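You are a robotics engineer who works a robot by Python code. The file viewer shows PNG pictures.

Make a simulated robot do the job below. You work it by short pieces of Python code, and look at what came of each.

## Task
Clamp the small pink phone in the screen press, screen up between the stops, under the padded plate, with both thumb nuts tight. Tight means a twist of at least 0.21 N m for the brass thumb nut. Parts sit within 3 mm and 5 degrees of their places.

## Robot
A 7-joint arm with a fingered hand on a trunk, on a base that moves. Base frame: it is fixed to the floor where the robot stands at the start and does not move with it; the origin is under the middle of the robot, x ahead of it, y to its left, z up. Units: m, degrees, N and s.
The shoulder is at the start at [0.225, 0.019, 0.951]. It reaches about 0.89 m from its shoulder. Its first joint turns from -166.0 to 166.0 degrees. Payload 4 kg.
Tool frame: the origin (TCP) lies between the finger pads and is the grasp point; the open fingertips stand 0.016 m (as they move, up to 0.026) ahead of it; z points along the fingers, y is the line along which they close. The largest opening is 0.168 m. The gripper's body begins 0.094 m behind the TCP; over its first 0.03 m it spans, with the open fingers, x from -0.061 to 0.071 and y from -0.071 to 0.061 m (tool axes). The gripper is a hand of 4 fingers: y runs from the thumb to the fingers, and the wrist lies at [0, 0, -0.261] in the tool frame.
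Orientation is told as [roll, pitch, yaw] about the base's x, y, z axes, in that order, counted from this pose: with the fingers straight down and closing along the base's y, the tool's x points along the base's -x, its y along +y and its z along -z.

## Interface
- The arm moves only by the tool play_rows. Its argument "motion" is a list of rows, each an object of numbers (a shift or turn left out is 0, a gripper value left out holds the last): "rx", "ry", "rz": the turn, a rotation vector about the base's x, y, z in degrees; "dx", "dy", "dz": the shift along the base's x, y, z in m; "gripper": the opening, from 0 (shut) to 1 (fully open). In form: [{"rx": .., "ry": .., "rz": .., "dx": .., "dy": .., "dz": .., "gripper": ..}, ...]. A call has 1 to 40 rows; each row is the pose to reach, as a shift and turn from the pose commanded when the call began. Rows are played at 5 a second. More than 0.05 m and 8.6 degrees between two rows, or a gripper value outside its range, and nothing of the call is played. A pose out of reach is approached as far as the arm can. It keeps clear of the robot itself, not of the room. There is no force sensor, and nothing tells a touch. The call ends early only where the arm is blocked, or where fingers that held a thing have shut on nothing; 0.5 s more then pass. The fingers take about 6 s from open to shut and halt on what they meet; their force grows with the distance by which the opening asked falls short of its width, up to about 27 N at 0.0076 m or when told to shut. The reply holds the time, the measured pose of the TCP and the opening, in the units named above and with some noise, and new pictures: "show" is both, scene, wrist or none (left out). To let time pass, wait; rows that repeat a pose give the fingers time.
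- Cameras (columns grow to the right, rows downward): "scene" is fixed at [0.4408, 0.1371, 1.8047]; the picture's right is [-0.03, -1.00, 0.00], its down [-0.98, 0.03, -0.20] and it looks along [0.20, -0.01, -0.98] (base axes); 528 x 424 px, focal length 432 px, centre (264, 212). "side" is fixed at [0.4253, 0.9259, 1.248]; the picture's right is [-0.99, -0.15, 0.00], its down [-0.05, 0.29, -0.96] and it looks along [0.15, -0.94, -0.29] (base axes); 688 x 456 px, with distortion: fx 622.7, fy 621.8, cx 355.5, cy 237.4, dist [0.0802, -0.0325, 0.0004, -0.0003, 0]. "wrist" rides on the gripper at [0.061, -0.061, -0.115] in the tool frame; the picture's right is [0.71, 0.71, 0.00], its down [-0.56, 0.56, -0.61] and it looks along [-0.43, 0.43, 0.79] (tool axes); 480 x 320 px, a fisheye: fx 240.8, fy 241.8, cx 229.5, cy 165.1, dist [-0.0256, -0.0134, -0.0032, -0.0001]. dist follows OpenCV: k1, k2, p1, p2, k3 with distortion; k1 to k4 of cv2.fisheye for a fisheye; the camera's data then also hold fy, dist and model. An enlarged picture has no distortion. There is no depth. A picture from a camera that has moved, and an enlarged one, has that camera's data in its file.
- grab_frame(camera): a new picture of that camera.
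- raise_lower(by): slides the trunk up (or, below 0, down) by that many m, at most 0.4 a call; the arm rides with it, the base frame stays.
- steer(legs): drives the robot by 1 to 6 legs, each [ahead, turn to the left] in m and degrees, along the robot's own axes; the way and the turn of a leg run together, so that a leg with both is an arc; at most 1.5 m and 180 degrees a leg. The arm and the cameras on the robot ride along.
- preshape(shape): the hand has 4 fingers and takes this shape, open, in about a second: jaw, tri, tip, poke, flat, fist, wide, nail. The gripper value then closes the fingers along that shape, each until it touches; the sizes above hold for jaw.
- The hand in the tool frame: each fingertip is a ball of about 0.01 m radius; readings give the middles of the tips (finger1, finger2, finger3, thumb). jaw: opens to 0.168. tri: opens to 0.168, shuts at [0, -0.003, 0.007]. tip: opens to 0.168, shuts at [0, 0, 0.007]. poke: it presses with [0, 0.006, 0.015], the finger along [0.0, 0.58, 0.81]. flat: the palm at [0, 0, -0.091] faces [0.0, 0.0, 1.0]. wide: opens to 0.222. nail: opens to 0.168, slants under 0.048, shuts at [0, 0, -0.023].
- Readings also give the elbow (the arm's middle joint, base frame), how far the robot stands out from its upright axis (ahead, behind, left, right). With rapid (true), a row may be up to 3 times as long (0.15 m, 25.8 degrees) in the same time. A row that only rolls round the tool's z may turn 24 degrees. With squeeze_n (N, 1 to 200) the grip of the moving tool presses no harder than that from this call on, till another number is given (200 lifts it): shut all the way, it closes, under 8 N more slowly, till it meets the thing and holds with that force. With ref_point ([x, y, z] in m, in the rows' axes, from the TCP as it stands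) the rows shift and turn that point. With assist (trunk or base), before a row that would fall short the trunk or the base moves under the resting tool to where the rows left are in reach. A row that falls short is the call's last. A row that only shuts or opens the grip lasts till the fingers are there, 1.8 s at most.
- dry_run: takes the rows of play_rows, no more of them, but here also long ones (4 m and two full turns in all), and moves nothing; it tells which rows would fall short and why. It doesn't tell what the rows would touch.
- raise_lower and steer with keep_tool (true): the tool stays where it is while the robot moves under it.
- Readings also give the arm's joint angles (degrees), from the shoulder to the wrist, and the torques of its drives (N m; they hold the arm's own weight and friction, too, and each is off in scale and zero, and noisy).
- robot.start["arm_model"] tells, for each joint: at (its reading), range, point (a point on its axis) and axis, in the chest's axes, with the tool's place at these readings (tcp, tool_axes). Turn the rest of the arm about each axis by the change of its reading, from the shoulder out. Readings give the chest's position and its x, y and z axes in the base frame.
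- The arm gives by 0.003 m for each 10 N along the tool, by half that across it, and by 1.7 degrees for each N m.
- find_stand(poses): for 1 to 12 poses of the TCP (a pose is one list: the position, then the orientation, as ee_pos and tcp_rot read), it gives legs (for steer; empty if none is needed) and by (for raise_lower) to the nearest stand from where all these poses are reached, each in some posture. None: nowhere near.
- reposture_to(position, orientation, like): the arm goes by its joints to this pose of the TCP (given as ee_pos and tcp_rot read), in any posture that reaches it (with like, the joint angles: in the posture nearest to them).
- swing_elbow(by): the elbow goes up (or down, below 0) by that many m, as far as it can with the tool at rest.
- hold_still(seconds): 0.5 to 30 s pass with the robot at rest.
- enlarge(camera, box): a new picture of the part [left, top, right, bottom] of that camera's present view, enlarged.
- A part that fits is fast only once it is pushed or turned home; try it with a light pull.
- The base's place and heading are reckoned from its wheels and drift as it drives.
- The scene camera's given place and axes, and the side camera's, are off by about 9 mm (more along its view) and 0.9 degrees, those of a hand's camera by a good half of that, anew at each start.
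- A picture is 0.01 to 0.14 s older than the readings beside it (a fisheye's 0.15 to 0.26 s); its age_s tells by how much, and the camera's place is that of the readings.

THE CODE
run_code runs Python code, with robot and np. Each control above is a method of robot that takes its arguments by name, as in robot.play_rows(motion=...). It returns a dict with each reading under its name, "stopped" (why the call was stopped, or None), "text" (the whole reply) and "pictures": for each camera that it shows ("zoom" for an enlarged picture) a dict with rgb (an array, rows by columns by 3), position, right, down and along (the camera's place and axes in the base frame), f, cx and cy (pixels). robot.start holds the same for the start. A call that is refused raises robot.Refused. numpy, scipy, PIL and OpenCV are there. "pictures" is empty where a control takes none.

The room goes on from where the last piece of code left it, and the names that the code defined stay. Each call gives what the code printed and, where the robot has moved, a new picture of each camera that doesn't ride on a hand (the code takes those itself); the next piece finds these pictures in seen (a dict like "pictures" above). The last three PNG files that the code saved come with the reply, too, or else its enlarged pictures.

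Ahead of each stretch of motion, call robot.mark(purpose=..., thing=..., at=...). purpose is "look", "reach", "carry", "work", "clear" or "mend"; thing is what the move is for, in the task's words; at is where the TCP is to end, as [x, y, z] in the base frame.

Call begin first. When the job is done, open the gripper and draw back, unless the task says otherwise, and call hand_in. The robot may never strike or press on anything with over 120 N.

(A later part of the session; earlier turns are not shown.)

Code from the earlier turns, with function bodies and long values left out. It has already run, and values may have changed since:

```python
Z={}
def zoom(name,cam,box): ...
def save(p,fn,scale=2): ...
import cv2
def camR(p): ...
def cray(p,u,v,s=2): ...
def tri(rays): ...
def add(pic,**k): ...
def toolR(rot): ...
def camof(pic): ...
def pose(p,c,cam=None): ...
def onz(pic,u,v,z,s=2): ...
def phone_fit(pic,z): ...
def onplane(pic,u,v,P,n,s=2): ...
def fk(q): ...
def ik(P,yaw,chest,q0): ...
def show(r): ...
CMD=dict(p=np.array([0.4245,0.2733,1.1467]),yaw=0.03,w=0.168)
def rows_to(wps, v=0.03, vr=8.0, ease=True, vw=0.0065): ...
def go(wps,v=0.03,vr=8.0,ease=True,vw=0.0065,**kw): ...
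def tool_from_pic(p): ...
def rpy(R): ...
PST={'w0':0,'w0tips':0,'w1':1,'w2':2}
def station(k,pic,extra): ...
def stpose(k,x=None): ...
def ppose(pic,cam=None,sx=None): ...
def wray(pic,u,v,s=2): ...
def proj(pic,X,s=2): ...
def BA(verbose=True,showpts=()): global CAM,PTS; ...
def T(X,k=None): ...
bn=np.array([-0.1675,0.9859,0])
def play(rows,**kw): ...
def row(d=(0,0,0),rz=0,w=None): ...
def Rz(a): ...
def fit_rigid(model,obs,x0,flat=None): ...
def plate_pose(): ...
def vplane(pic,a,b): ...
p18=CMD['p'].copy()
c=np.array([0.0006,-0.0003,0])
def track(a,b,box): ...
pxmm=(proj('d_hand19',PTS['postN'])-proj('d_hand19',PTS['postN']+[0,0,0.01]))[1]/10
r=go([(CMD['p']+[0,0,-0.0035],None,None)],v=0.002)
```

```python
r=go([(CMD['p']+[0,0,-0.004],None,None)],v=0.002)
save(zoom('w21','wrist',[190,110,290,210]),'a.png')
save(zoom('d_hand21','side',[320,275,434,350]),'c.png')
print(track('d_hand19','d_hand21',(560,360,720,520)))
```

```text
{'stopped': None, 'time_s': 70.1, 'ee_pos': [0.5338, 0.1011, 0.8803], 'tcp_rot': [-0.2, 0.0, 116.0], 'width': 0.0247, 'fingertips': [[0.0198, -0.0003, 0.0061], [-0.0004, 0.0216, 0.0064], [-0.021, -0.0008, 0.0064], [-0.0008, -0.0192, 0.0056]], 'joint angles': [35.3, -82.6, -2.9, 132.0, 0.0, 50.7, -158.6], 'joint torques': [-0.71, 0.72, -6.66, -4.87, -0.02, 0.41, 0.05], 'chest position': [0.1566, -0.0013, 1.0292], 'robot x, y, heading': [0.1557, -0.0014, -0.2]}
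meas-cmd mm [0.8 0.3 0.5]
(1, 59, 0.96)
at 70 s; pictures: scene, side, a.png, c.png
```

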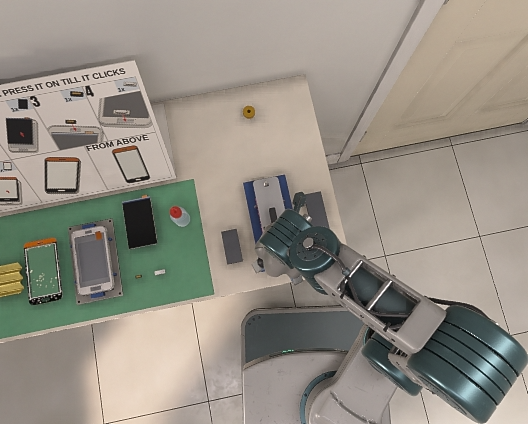

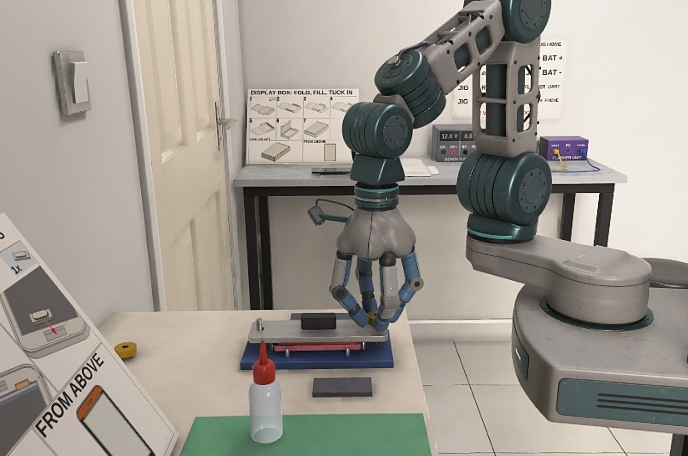

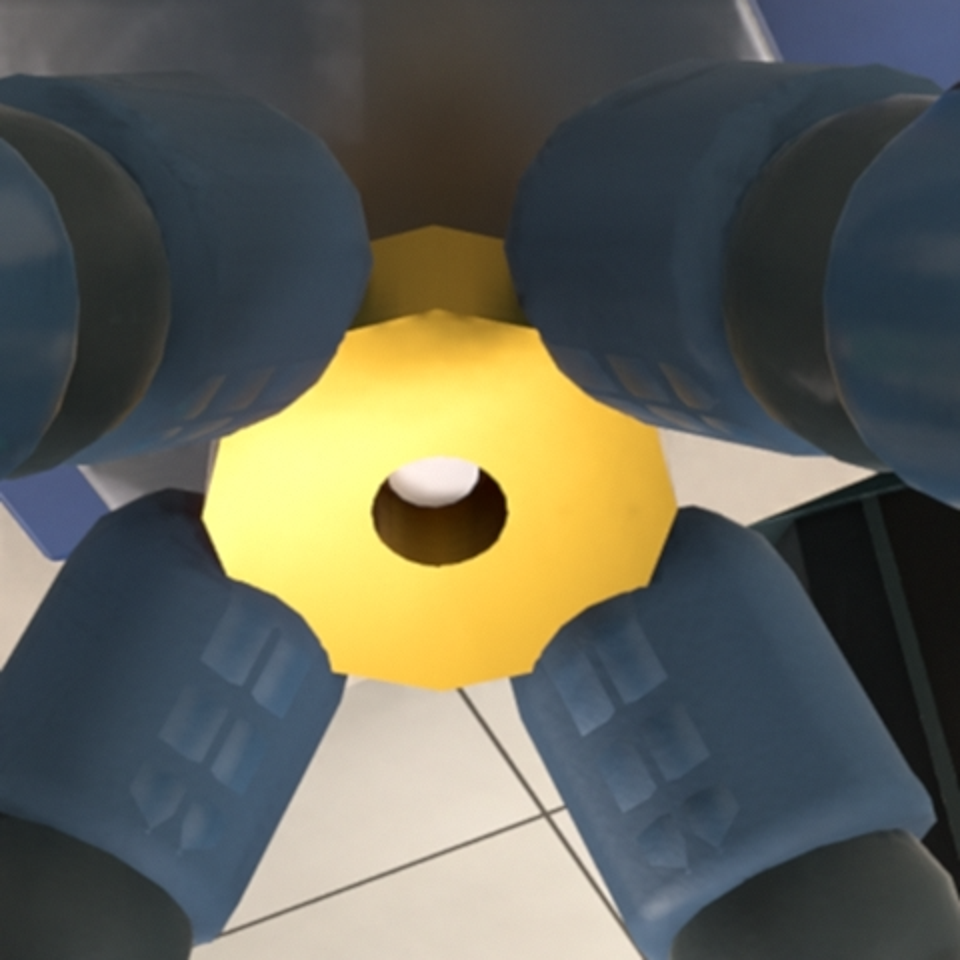

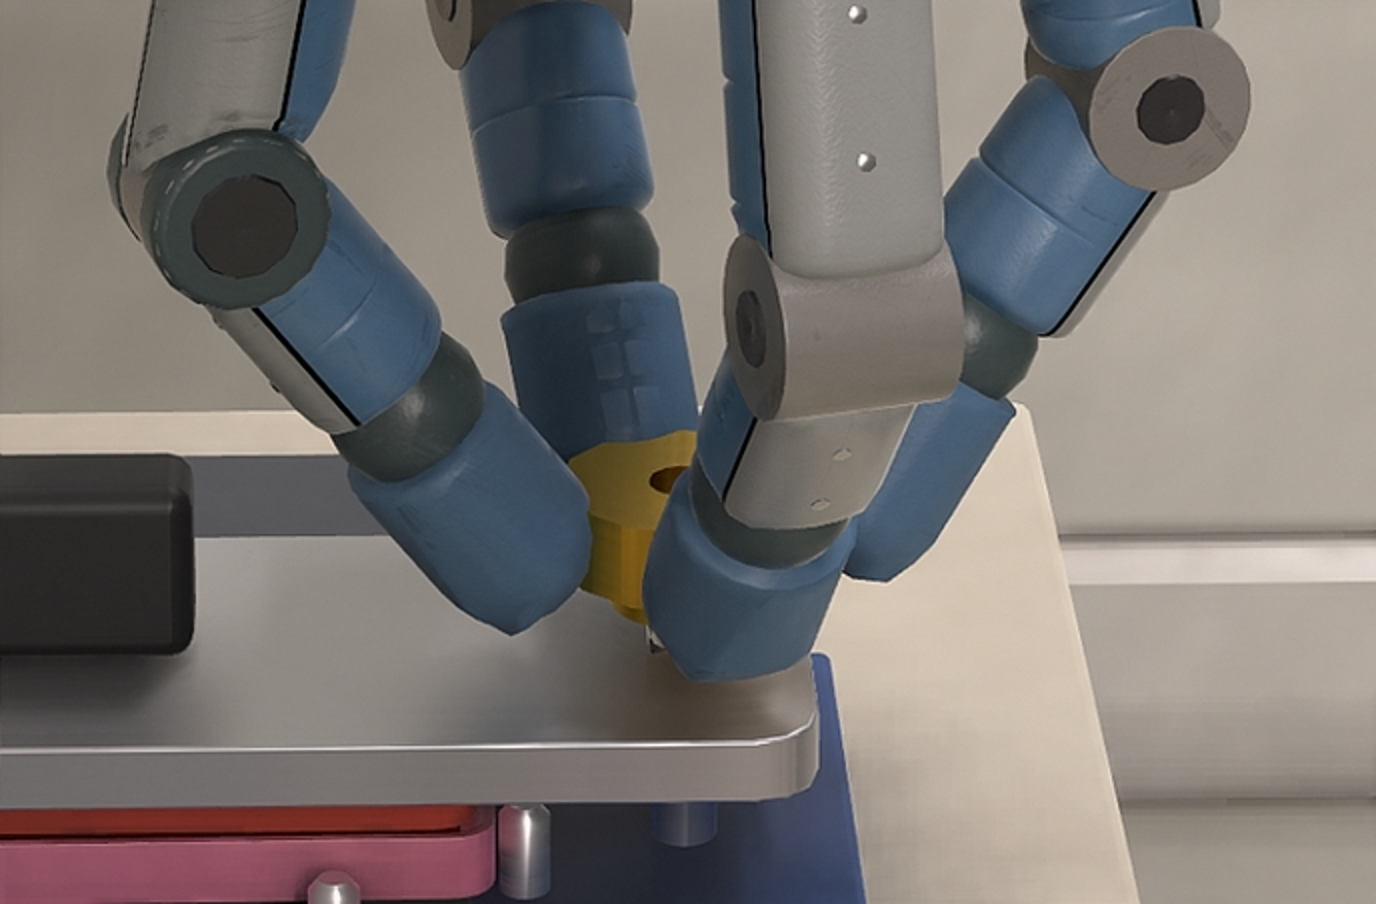

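```python
r=go([(CMD['p']+[0,0,-0.003],None,None)],v=0.002)
save(zoom('w22','wrist',[190,110,290,210]),'a.png')
save(zoom('d_hand22','side',[320,275,434,350]),'c.png')
print(track('d_hand19','d_hand22',(560,360,720,520)))
```

```text
{'stopped': None, 'time_s': 71.0, 'ee_pos': [0.5336, 0.1012, 0.8793], 'tcp_rot': [-0.3, 0.0, 116.0], 'width': 0.0251, 'fingertips': [[0.0198, -0.0003, 0.0061], [-0.0004, 0.0216, 0.0064], [-0.021, -0.0008, 0.0064], [-0.0008, -0.0192, 0.0056]], 'joint angles': [35.3, -82.5, -2.7, 132.1, -0.1, 50.4, -158.8], 'joint torques': [0.28, 0.92, -4.7, -2.65, 0.21, 0.23, -0.04], 'chest position': [0.1562, -0.0014, 1.0293], 'robot x, y, heading': [0.1557, -0.0014, -0.1]}
meas-cmd mm [0.6 0.4 2.5]
(1, 59, 0.92)
at 71 s; pictures: scene, side, a.png, c.png
```

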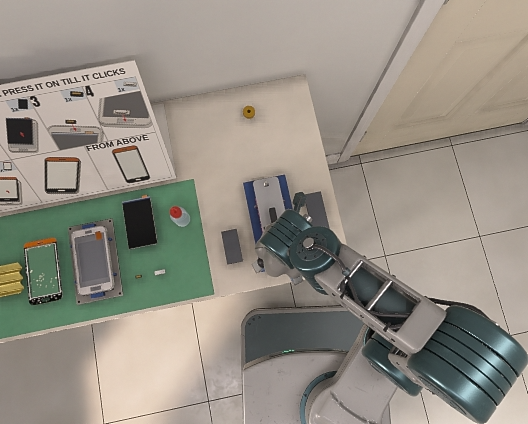

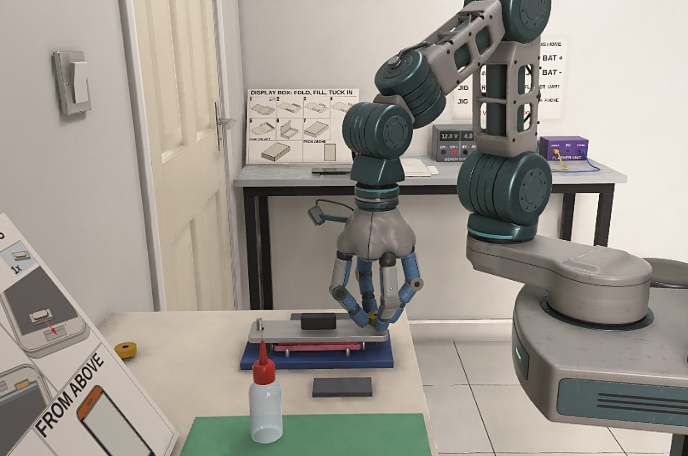

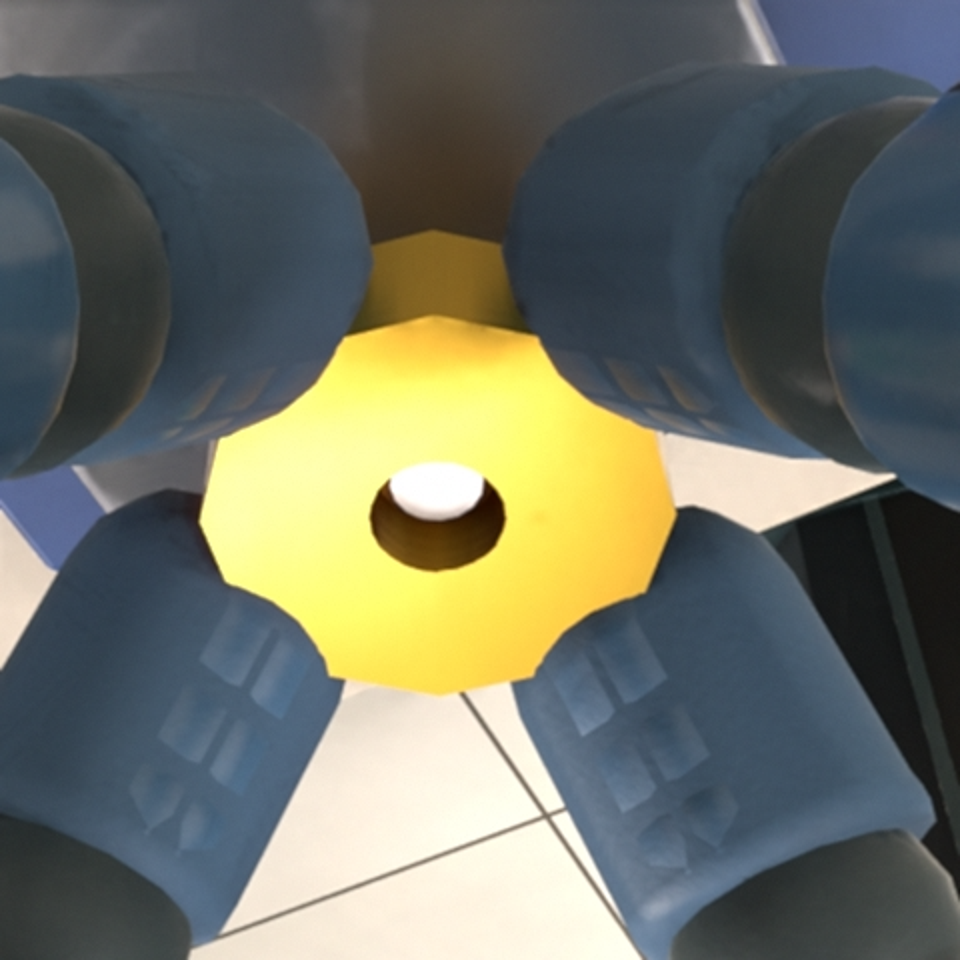

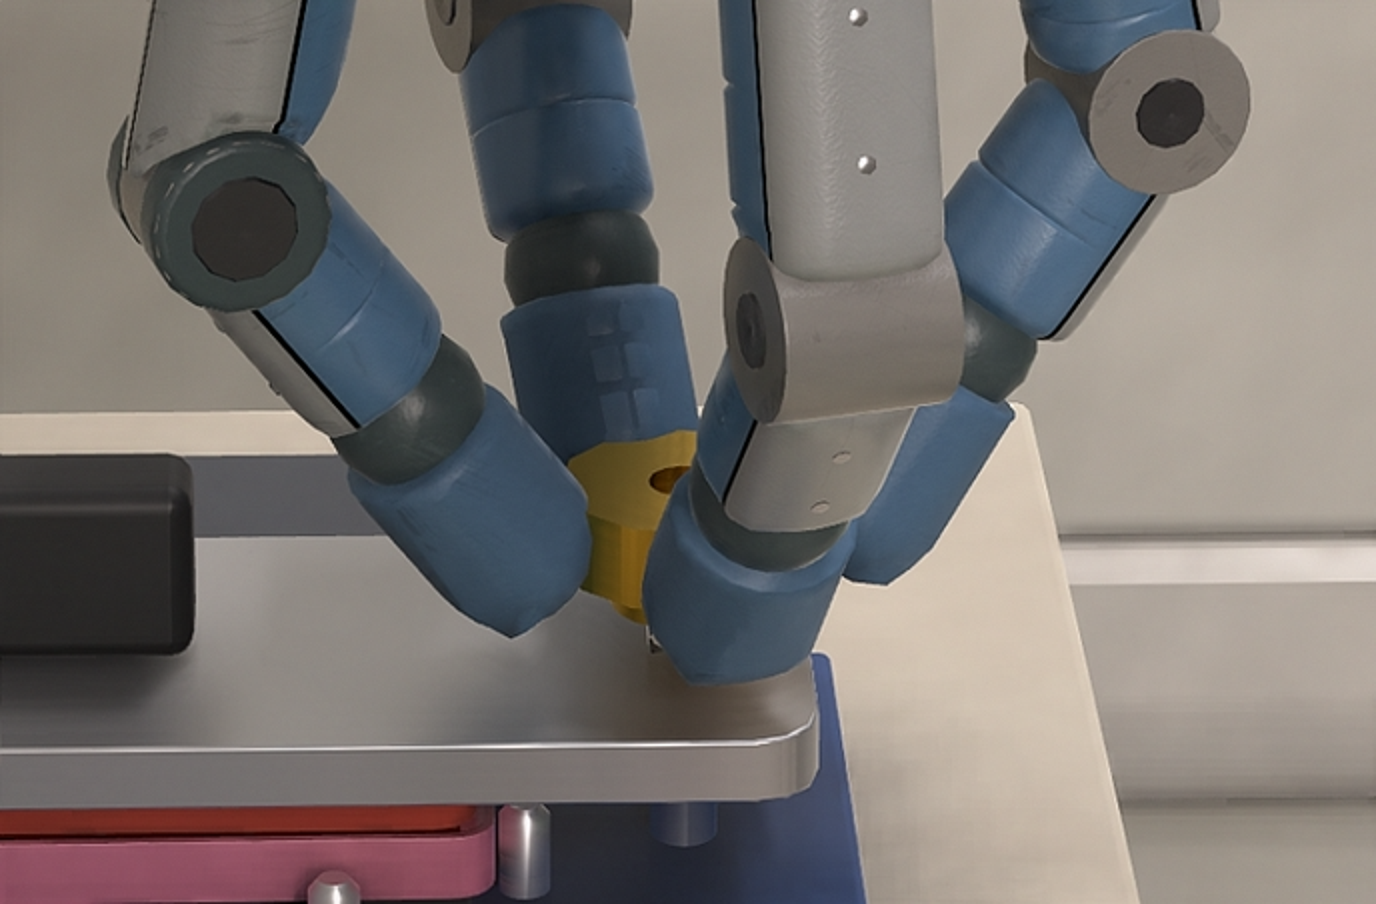

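```python
def angs(total,step):
    n=int(np.ceil(abs(total)/step));wt=np.r_[0.45,np.ones(max(n-1,0)),0.55] if n>1 else np.array([.6,.4])
    return np.cumsum(wt)/wt.sum()*total
e=toolR([0,0,CMD['yaw']])@np.array([-0.0005,0.0014,0])
rows=[row(e-Rz(a)@e+[0,0,0.0005*a/-320],a) for a in angs(-320,16)]
print(robot.dry_run(motion=rows)['text'])
robot.mark(purpose='work',thing='brass thumb nut',at=list(CMD['p']))
try: r=play(rows)
except robot.Refused as ex:
    print('refused',ex)
    r=play([row(e-Rz(a)@e+[0,0,0.0005*a/-320],a) for a in angs(-320,8.4)])
save(zoom('w23','wrist',[190,110,290,210]),'a.png')
save(zoom('d_hand23','side',[320,275,434,350]),'c.png')
```

```text
every row is in reach
fingertips at the last pose, as now bent (base frame): [[0.551, 0.094, 0.871], [0.524, 0.082, 0.871], [0.514, 0.11, 0.871], [0.541, 0.119, 0.871]]
{'stopped': None, 'time_s': 75.6, 'ee_pos': [0.5342, 0.1023, 0.8788], 'tcp_rot': [-0.1, -0.2, 156.3], 'width': 0.025, 'fingertips': [[0.0198, -0.0003, 0.0061], [-0.0004, 0.0216, 0.0064], [-0.021, -0.0008, 0.0064], [-0.0008, -0.0192, 0.0056]], 'joint angles': [28.1, -74.2, -6.6, 136.6, -0.6, 49.9, 160.2], 'joint torques': [0.67, 1.07, -5.09, -3.94, 0.29, 0.75, 0.05], 'chest position': [0.1567, -0.0001, 1.0315], 'robot x, y, heading': [0.1557, -0.0014, -0.2]}
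meas-cmd mm [1.7 0.6 1.5]
at 76 s; pictures: scene, side, a.png, c.png
```

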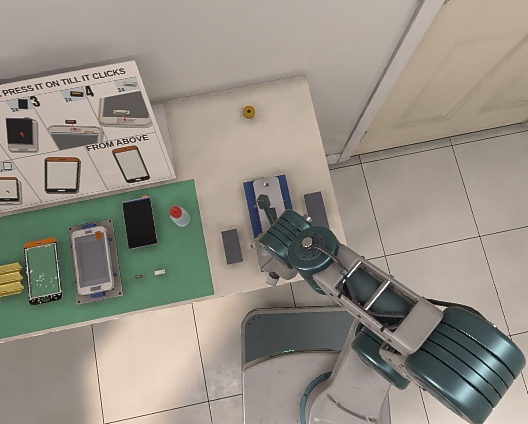

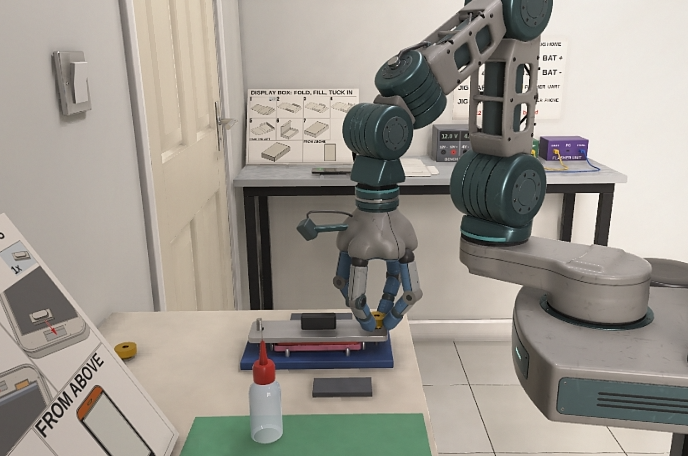

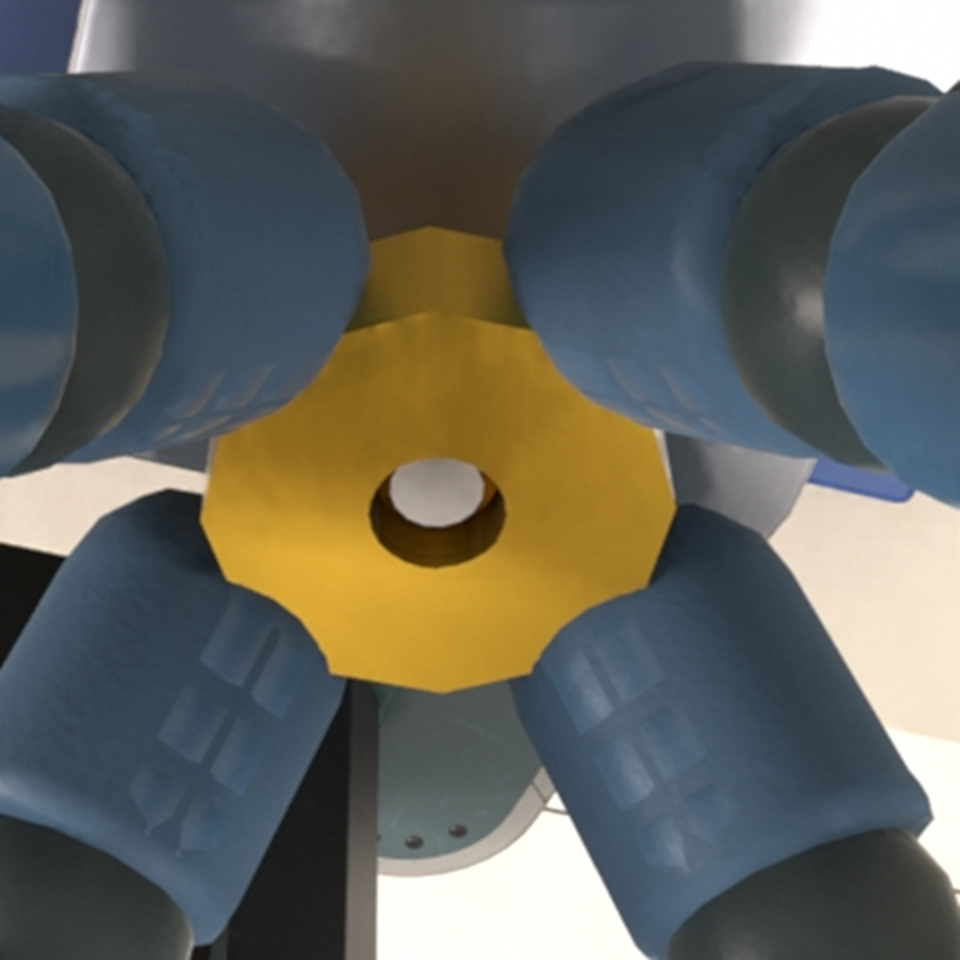

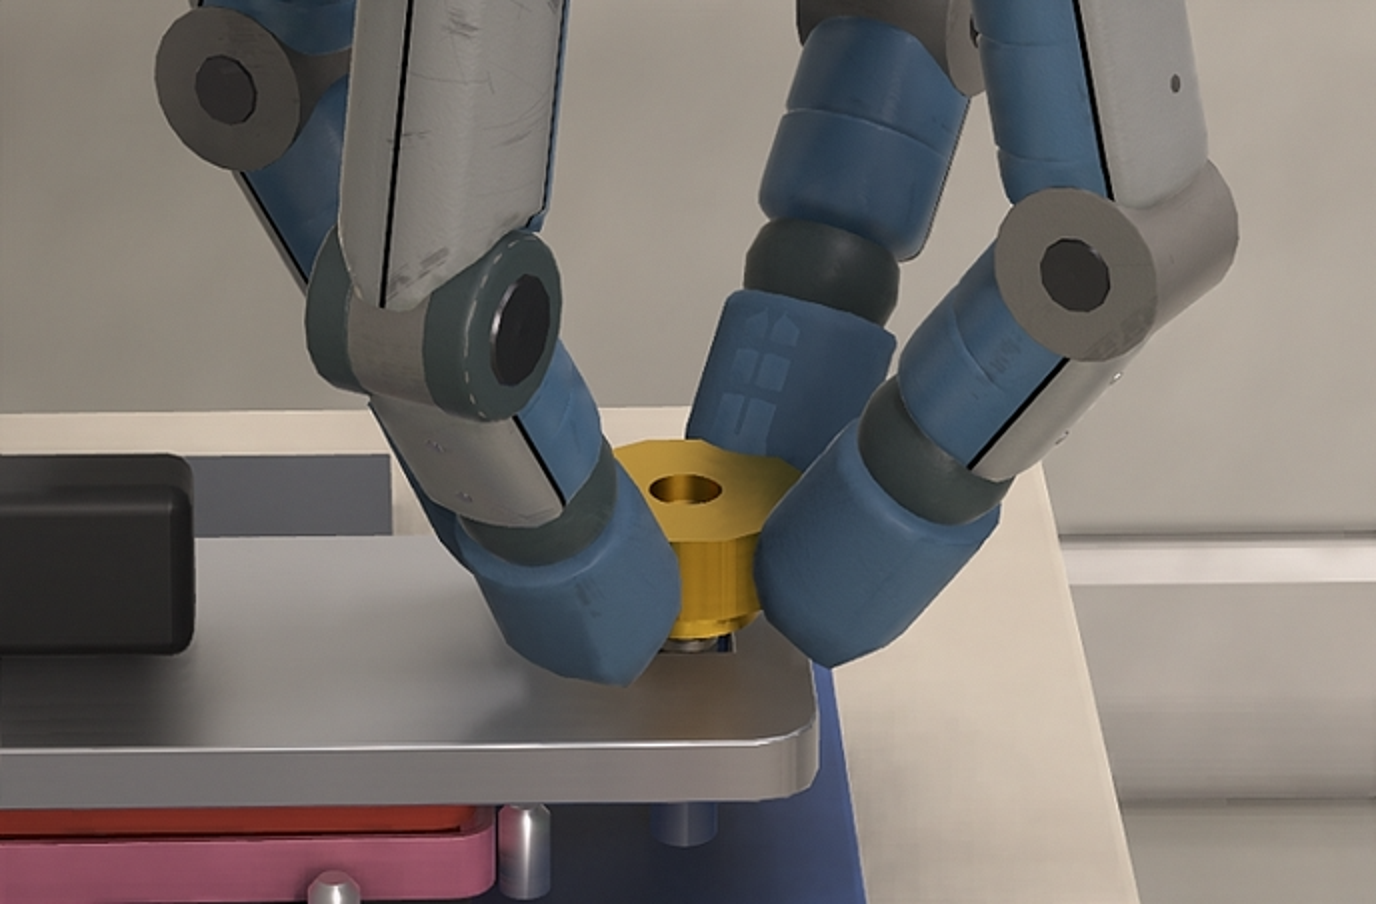

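```python
def wind_back(pos,ang,w=0.040):
    d=np.array(pos)-CMD['p']
    rows=[row((0,0,d[2]*0.5)),row((0,0,d[2]*0.5),w=w)] if d[2]>0.001 else [row(w=w)]
    A=angs(ang,22)
    rows+=[row(d*min(1,0.5+a/ang*1.5),a) for a in A]
    t=robot.dry_run(motion=rows)['text']
    assert t.startswith('every row'),t
    return play(rows)
def grip(n=12): return play([row(w=0)],squeeze_n=n)
def turn(ang,step=22,e=(0,0),dz=None):
    e=toolR([0,0,CMD['yaw']])@np.array([e[0],e[1],0]);dz=-0.00125*ang/360 if dz is None else dz
    return play([row(e-Rz(-a)@e+[0,0,dz*a/ang],-a) for a in angs(ang,step)])
def ecc(r):
    f=np.array(r['fingertips']);return (f[0,0]+f[2,0])/2,(f[1,1]+f[3,1])/2
XN=np.array([0.5314,0.1006])
r=wind_back(np.r_[XN,0.8787],328)
save(zoom('d_hand24','side',[320,275,434,350]),'b.png')
r=grip();print(ecc(r))
save(zoom('w24','wrist',[190,110,290,210]),'a.png')
if 0.022<r['width']<0.031:
    r=turn(330,e=ecc(r))
    save(zoom('d_hand25','side',[320,275,434,350]),'c.png')
```

```text
{'stopped': None, 'time_s': 80.1, 'ee_pos': [0.5314, 0.1002, 0.8781], 'tcp_rot': [0.0, 0.0, 124.3], 'width': 0.042, 'fingertips': [[0.0286, -0.0004, 0.0063], [-0.0008, 0.0289, 0.0074], [-0.0287, 0.0, 0.0067], [-0.0004, -0.0297, 0.0056]], 'joint angles': [35.0, -82.4, -2.9, 132.8, 0.0, 50.2, -166.7], 'joint torques': [0.01, 0.67, -7.49, -5.12, -0.04, -0.03, 0.06], 'chest position': [0.1568, -0.0003, 1.0315], 'robot x, y, heading': [0.1557, -0.0014, -0.2]}
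meas-cmd mm [ 0.  -0.4 -0.6]
{'stopped': None, 'time_s': 81.5, 'ee_pos': [0.531, 0.0997, 0.8773], 'tcp_rot': [0.2, 0.0, 123.8], 'width': 0.028, 'fingertips': [[0.0206, 0.0001, 0.0067], [-0.0001, 0.0203, 0.0058], [-0.022, -0.0002, 0.0052], [-0.0004, -0.0223, 0.0061]], 'joint angles': [35.0, -82.4, -2.9, 132.8, 0.0, 50.1, -166.4], 'joint torques': [-0.45, 0.46, -7.48, -5.87, -0.13, -0.01, -0.01], 'chest position': [0.1568, -0.0002, 1.0315], 'robot x, y, heading': [0.1557, -0.0014, -0.2]}
meas-cmd mm [-0.4 -0.9 -1.4]
(np.float64(-0.0006999999999999992), np.float64(-0.0010000000000000009))
{'stopped': None, 'time_s': 85.2, 'ee_pos': [0.5322, 0.0996, 0.8761], 'tcp_rot': [0.0, -0.2, 153.9], 'width': 0.0287, 'fingertips': [[0.0206, 0.0001, 0.0067], [-0.0001, 0.0203, 0.0058], [-0.022, -0.0002, 0.0052], [0.0006, -0.021, 0.0063]], 'joint angles': [27.9, -73.9, -6.8, 137.3, -0.3, 49.5, 162.4], 'joint torques': [-0.14, 0.47, -6.74, -5.7, 0.01, -0.15, 0.03], 'chest position': [0.1566, -0.0004, 1.0315], 'robot x, y, heading': [0.1557, -0.0014, -0.1]}
meas-cmd mm [ 0.2 -0.9 -1.5]
at 85 s; pictures: scene, side, b.png, a.png, c.png
```

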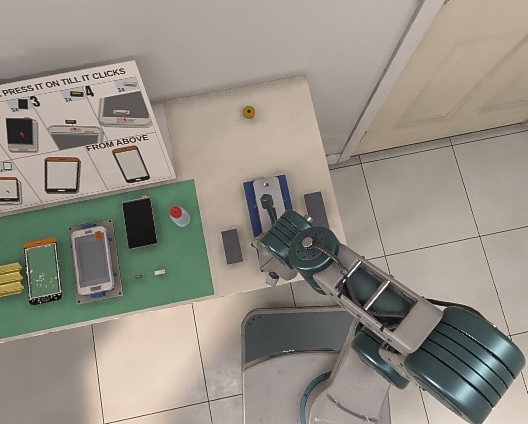

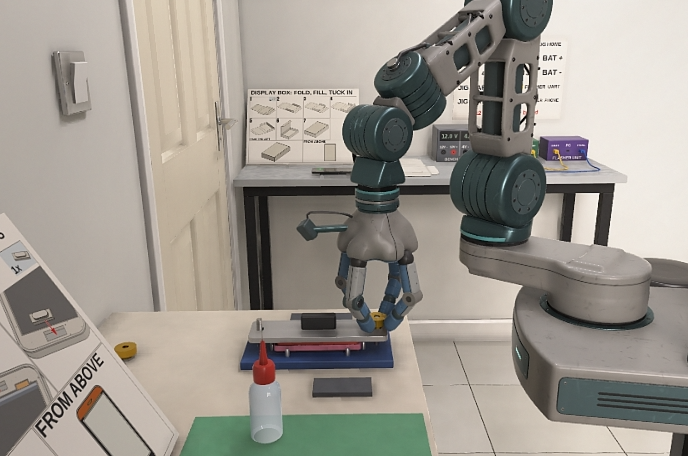

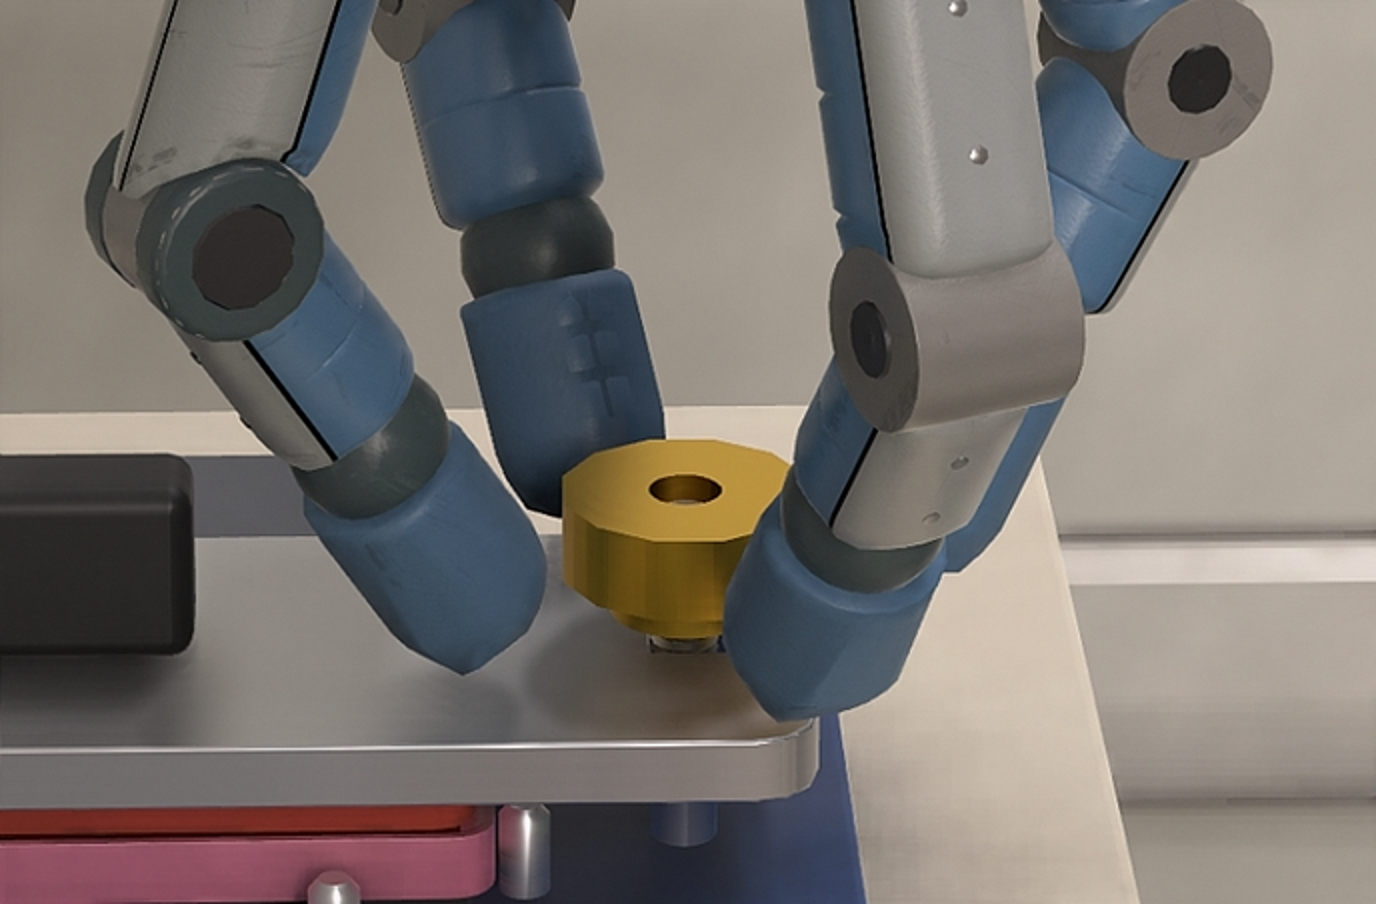

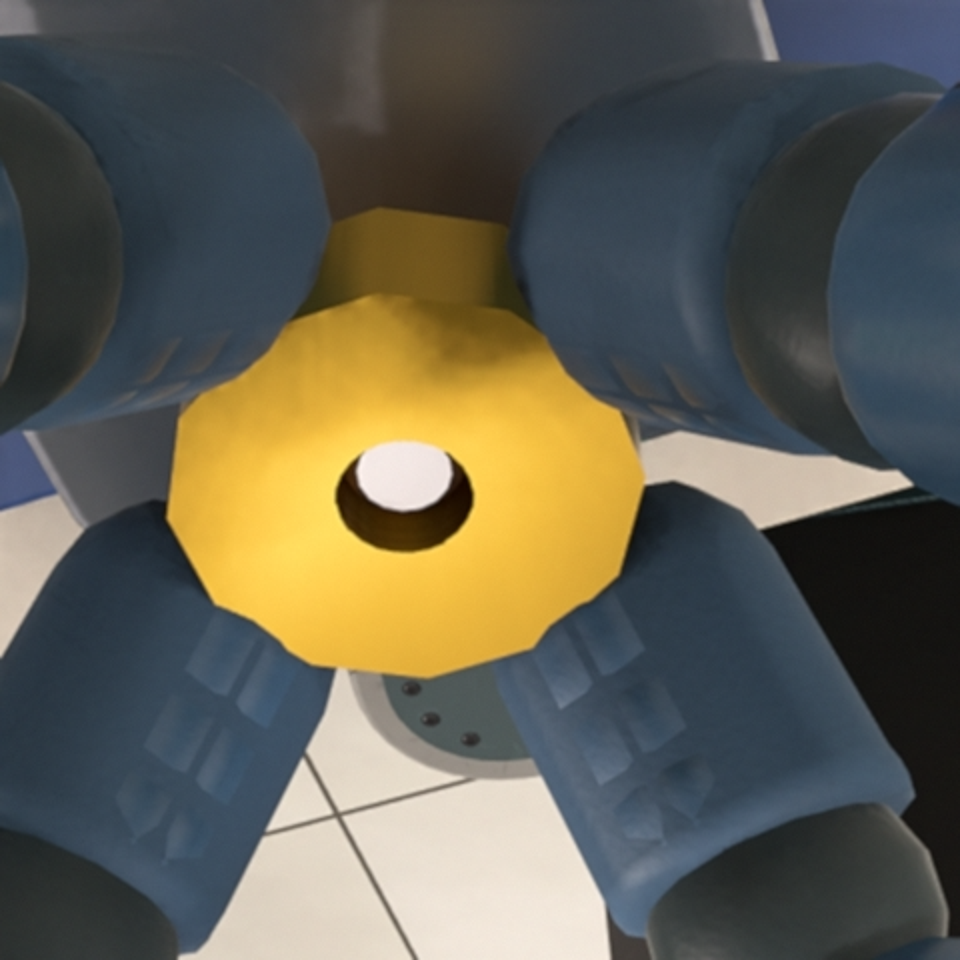

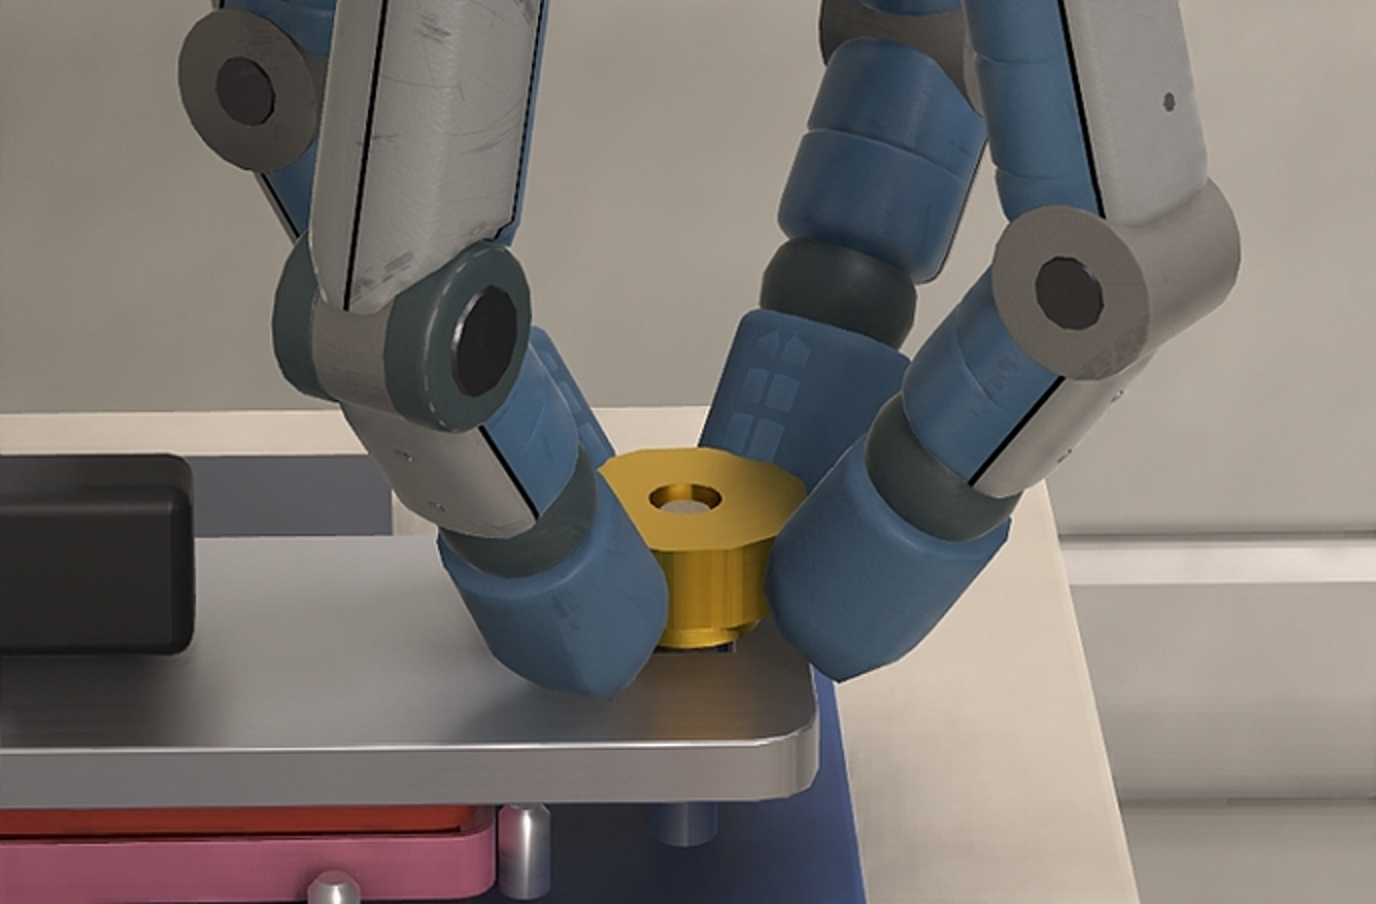

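```python
XN=np.array([0.5317,0.1012])
r=wind_back(np.r_[XN,0.8777],330)
r=grip();print(ecc(r))
r=turn(330,e=ecc(r))
save(zoom('d_hand26','side',[320,275,434,350]),'a.png')
r=wind_back(np.r_[XN,0.8766],330)
r=grip();print(ecc(r))
r=turn(330,e=ecc(r))
save(zoom('w27','wrist',[190,110,290,210]),'b.png')
save(zoom('d_hand27','side',[320,275,434,350]),'c.png')
zoom('d_all27','side',[235,270,405,385]);print('plate far end',track('d_hand15','d_all27',(110,500,200,590)),'near',track('d_hand25','d_hand27',(700,720,840,820)))
```

```text
{'stopped': None, 'time_s': 89.9, 'ee_pos': [0.5312, 0.1019, 0.8767], 'tcp_rot': [0.1, -0.1, 124.0], 'width': 0.0396, 'fingertips': [[0.0287, 0.0001, 0.0059], [0.0004, 0.0288, 0.0066], [-0.0288, 0.0, 0.0057], [0.0001, -0.0287, 0.0069]], 'joint angles': [34.9, -82.2, -2.6, 132.7, -0.1, 50.0, -166.7], 'joint torques': [-0.87, 0.86, -7.28, -5.56, -0.07, 0.02, 0.03], 'chest position': [0.1567, -0.0002, 1.0315], 'robot x, y, heading': [0.1557, -0.0014, -0.2]}
meas-cmd mm [-0.5  0.7 -1. ]
{'stopped': None, 'time_s': 91.3, 'ee_pos': [0.5315, 0.1024, 0.8763], 'tcp_rot': [0.1, -0.1, 124.0], 'width': 0.0265, 'fingertips': [[0.0207, 0.0003, 0.0064], [0.0002, 0.0207, 0.0055], [-0.0212, -0.0002, 0.0045], [-0.0007, -0.0215, 0.006]], 'joint angles': [34.9, -82.2, -2.5, 132.7, -0.1, 49.9, -166.6], 'joint torques': [-0.21, 0.35, -7.48, -5.14, 0.02, 0.47, 0.07], 'chest position': [0.1569, -0.0001, 1.0315], 'robot x, y, heading': [0.1557, -0.0014, -0.2]}
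meas-cmd mm [-0.2  1.2 -1.4]
(np.float64(-0.0002500000000000002), np.float64(-0.0003999999999999993))
{'stopped': None, 'time_s': 95.4, 'ee_pos': [0.532, 0.1008, 0.8755], 'tcp_rot': [0.0, -0.3, 154.0], 'width': 0.0264, 'fingertips': [[0.0207, 0.0003, 0.0064], [0.0002, 0.0207, 0.0055], [-0.0205, -0.0001, 0.0062], [-0.0007, -0.0215, 0.006]], 'joint angles': [28.9, -75.2, -6.0, 136.5, -0.4, 49.6, 162.6], 'joint torques': [-0.52, 0.53, -8.13, -7.03, 0.11, 0.16, 0.03], 'chest position': [0.1569, -0.0001, 1.031], 'robot x, y, heading': [0.1557, -0.0014, -0.2]}
meas-cmd mm [ 0.1 -0.4 -1.1]
{'stopped': None, 'time_s': 100.5, 'ee_pos': [0.532, 0.1006, 0.8758], 'tcp_rot': [0.0, -0.1, 124.1], 'width': 0.0398, 'fingertips': [[0.0286, 0.0002, 0.0064], [-0.0002, 0.0289, 0.0065], [-0.0294, -0.001, 0.0067], [-0.0007, -0.029, 0.006]], 'joint angles': [35.2, -82.4, -2.3, 132.5, -0.2, 49.8, -166.6], 'joint torques': [-0.73, 0.25, -7.51, -5.21, 0.09, 0.13, 0.08], 'chest position': [0.1567, -0.0002, 1.0311], 'robot x, y, heading': [0.1557, -0.0014, -0.2]}
meas-cmd mm [ 0.3 -0.6 -0.8]
{'stopped': None, 'time_s': 101.8, 'ee_pos': [0.5322, 0.1005, 0.8757], 'tcp_rot': [0.0, 0.0, 124.0], 'width': 0.0242, 'fingertips': [[0.0198, -0.0004, 0.0082], [0.0001, 0.0214, 0.0054], [-0.021, -0.0001, 0.0064], [-0.0002, -0.0207, 0.0058]], 'joint angles': [35.2, -82.5, -2.3, 132.5, -0.1, 49.8, -166.6], 'joint torques': [-0.89, 0.08, -6.94, -5.02, -0.15, 0.12, 0.03], 'chest position': [0.1568, -0.0002, 1.031], 'robot x, y, heading': [0.1557, -0.0014, -0.2]}
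meas-cmd mm [ 0.5 -0.7 -0.9]
(np.float64(-0.0005999999999999998), np.float64(0.0003499999999999996))
{'stopped': None, 'time_s': 105.5, 'ee_pos': [0.5338, 0.1034, 0.8754], 'tcp_rot': [0.0, -0.1, 153.9], 'width': 0.0243, 'fingertips': [[0.0198, -0.0004, 0.0082], [0.0003, 0.0236, 0.0065], [-0.0209, 0.0002, 0.006], [-0.0001, -0.0181, 0.0051]], 'joint angles': [28.2, -74.7, -6.1, 136.6, -0.1, 49.3, 162.8], 'joint torques': [0.37, 0.28, -6.16, -2.64, 0.09, 1.53, 0.06], 'chest position': [0.1572, 0.0002, 1.0313], 'robot x, y, heading': [0.1558, -0.0014, -0.2]}
meas-cmd mm [ 2.   1.8 -0.1]
plate far end (-1, 0, 0.94) near (-11, 5, 0.99)
at 105 s; pictures: scene, side, a.png, b.png, c.png
```

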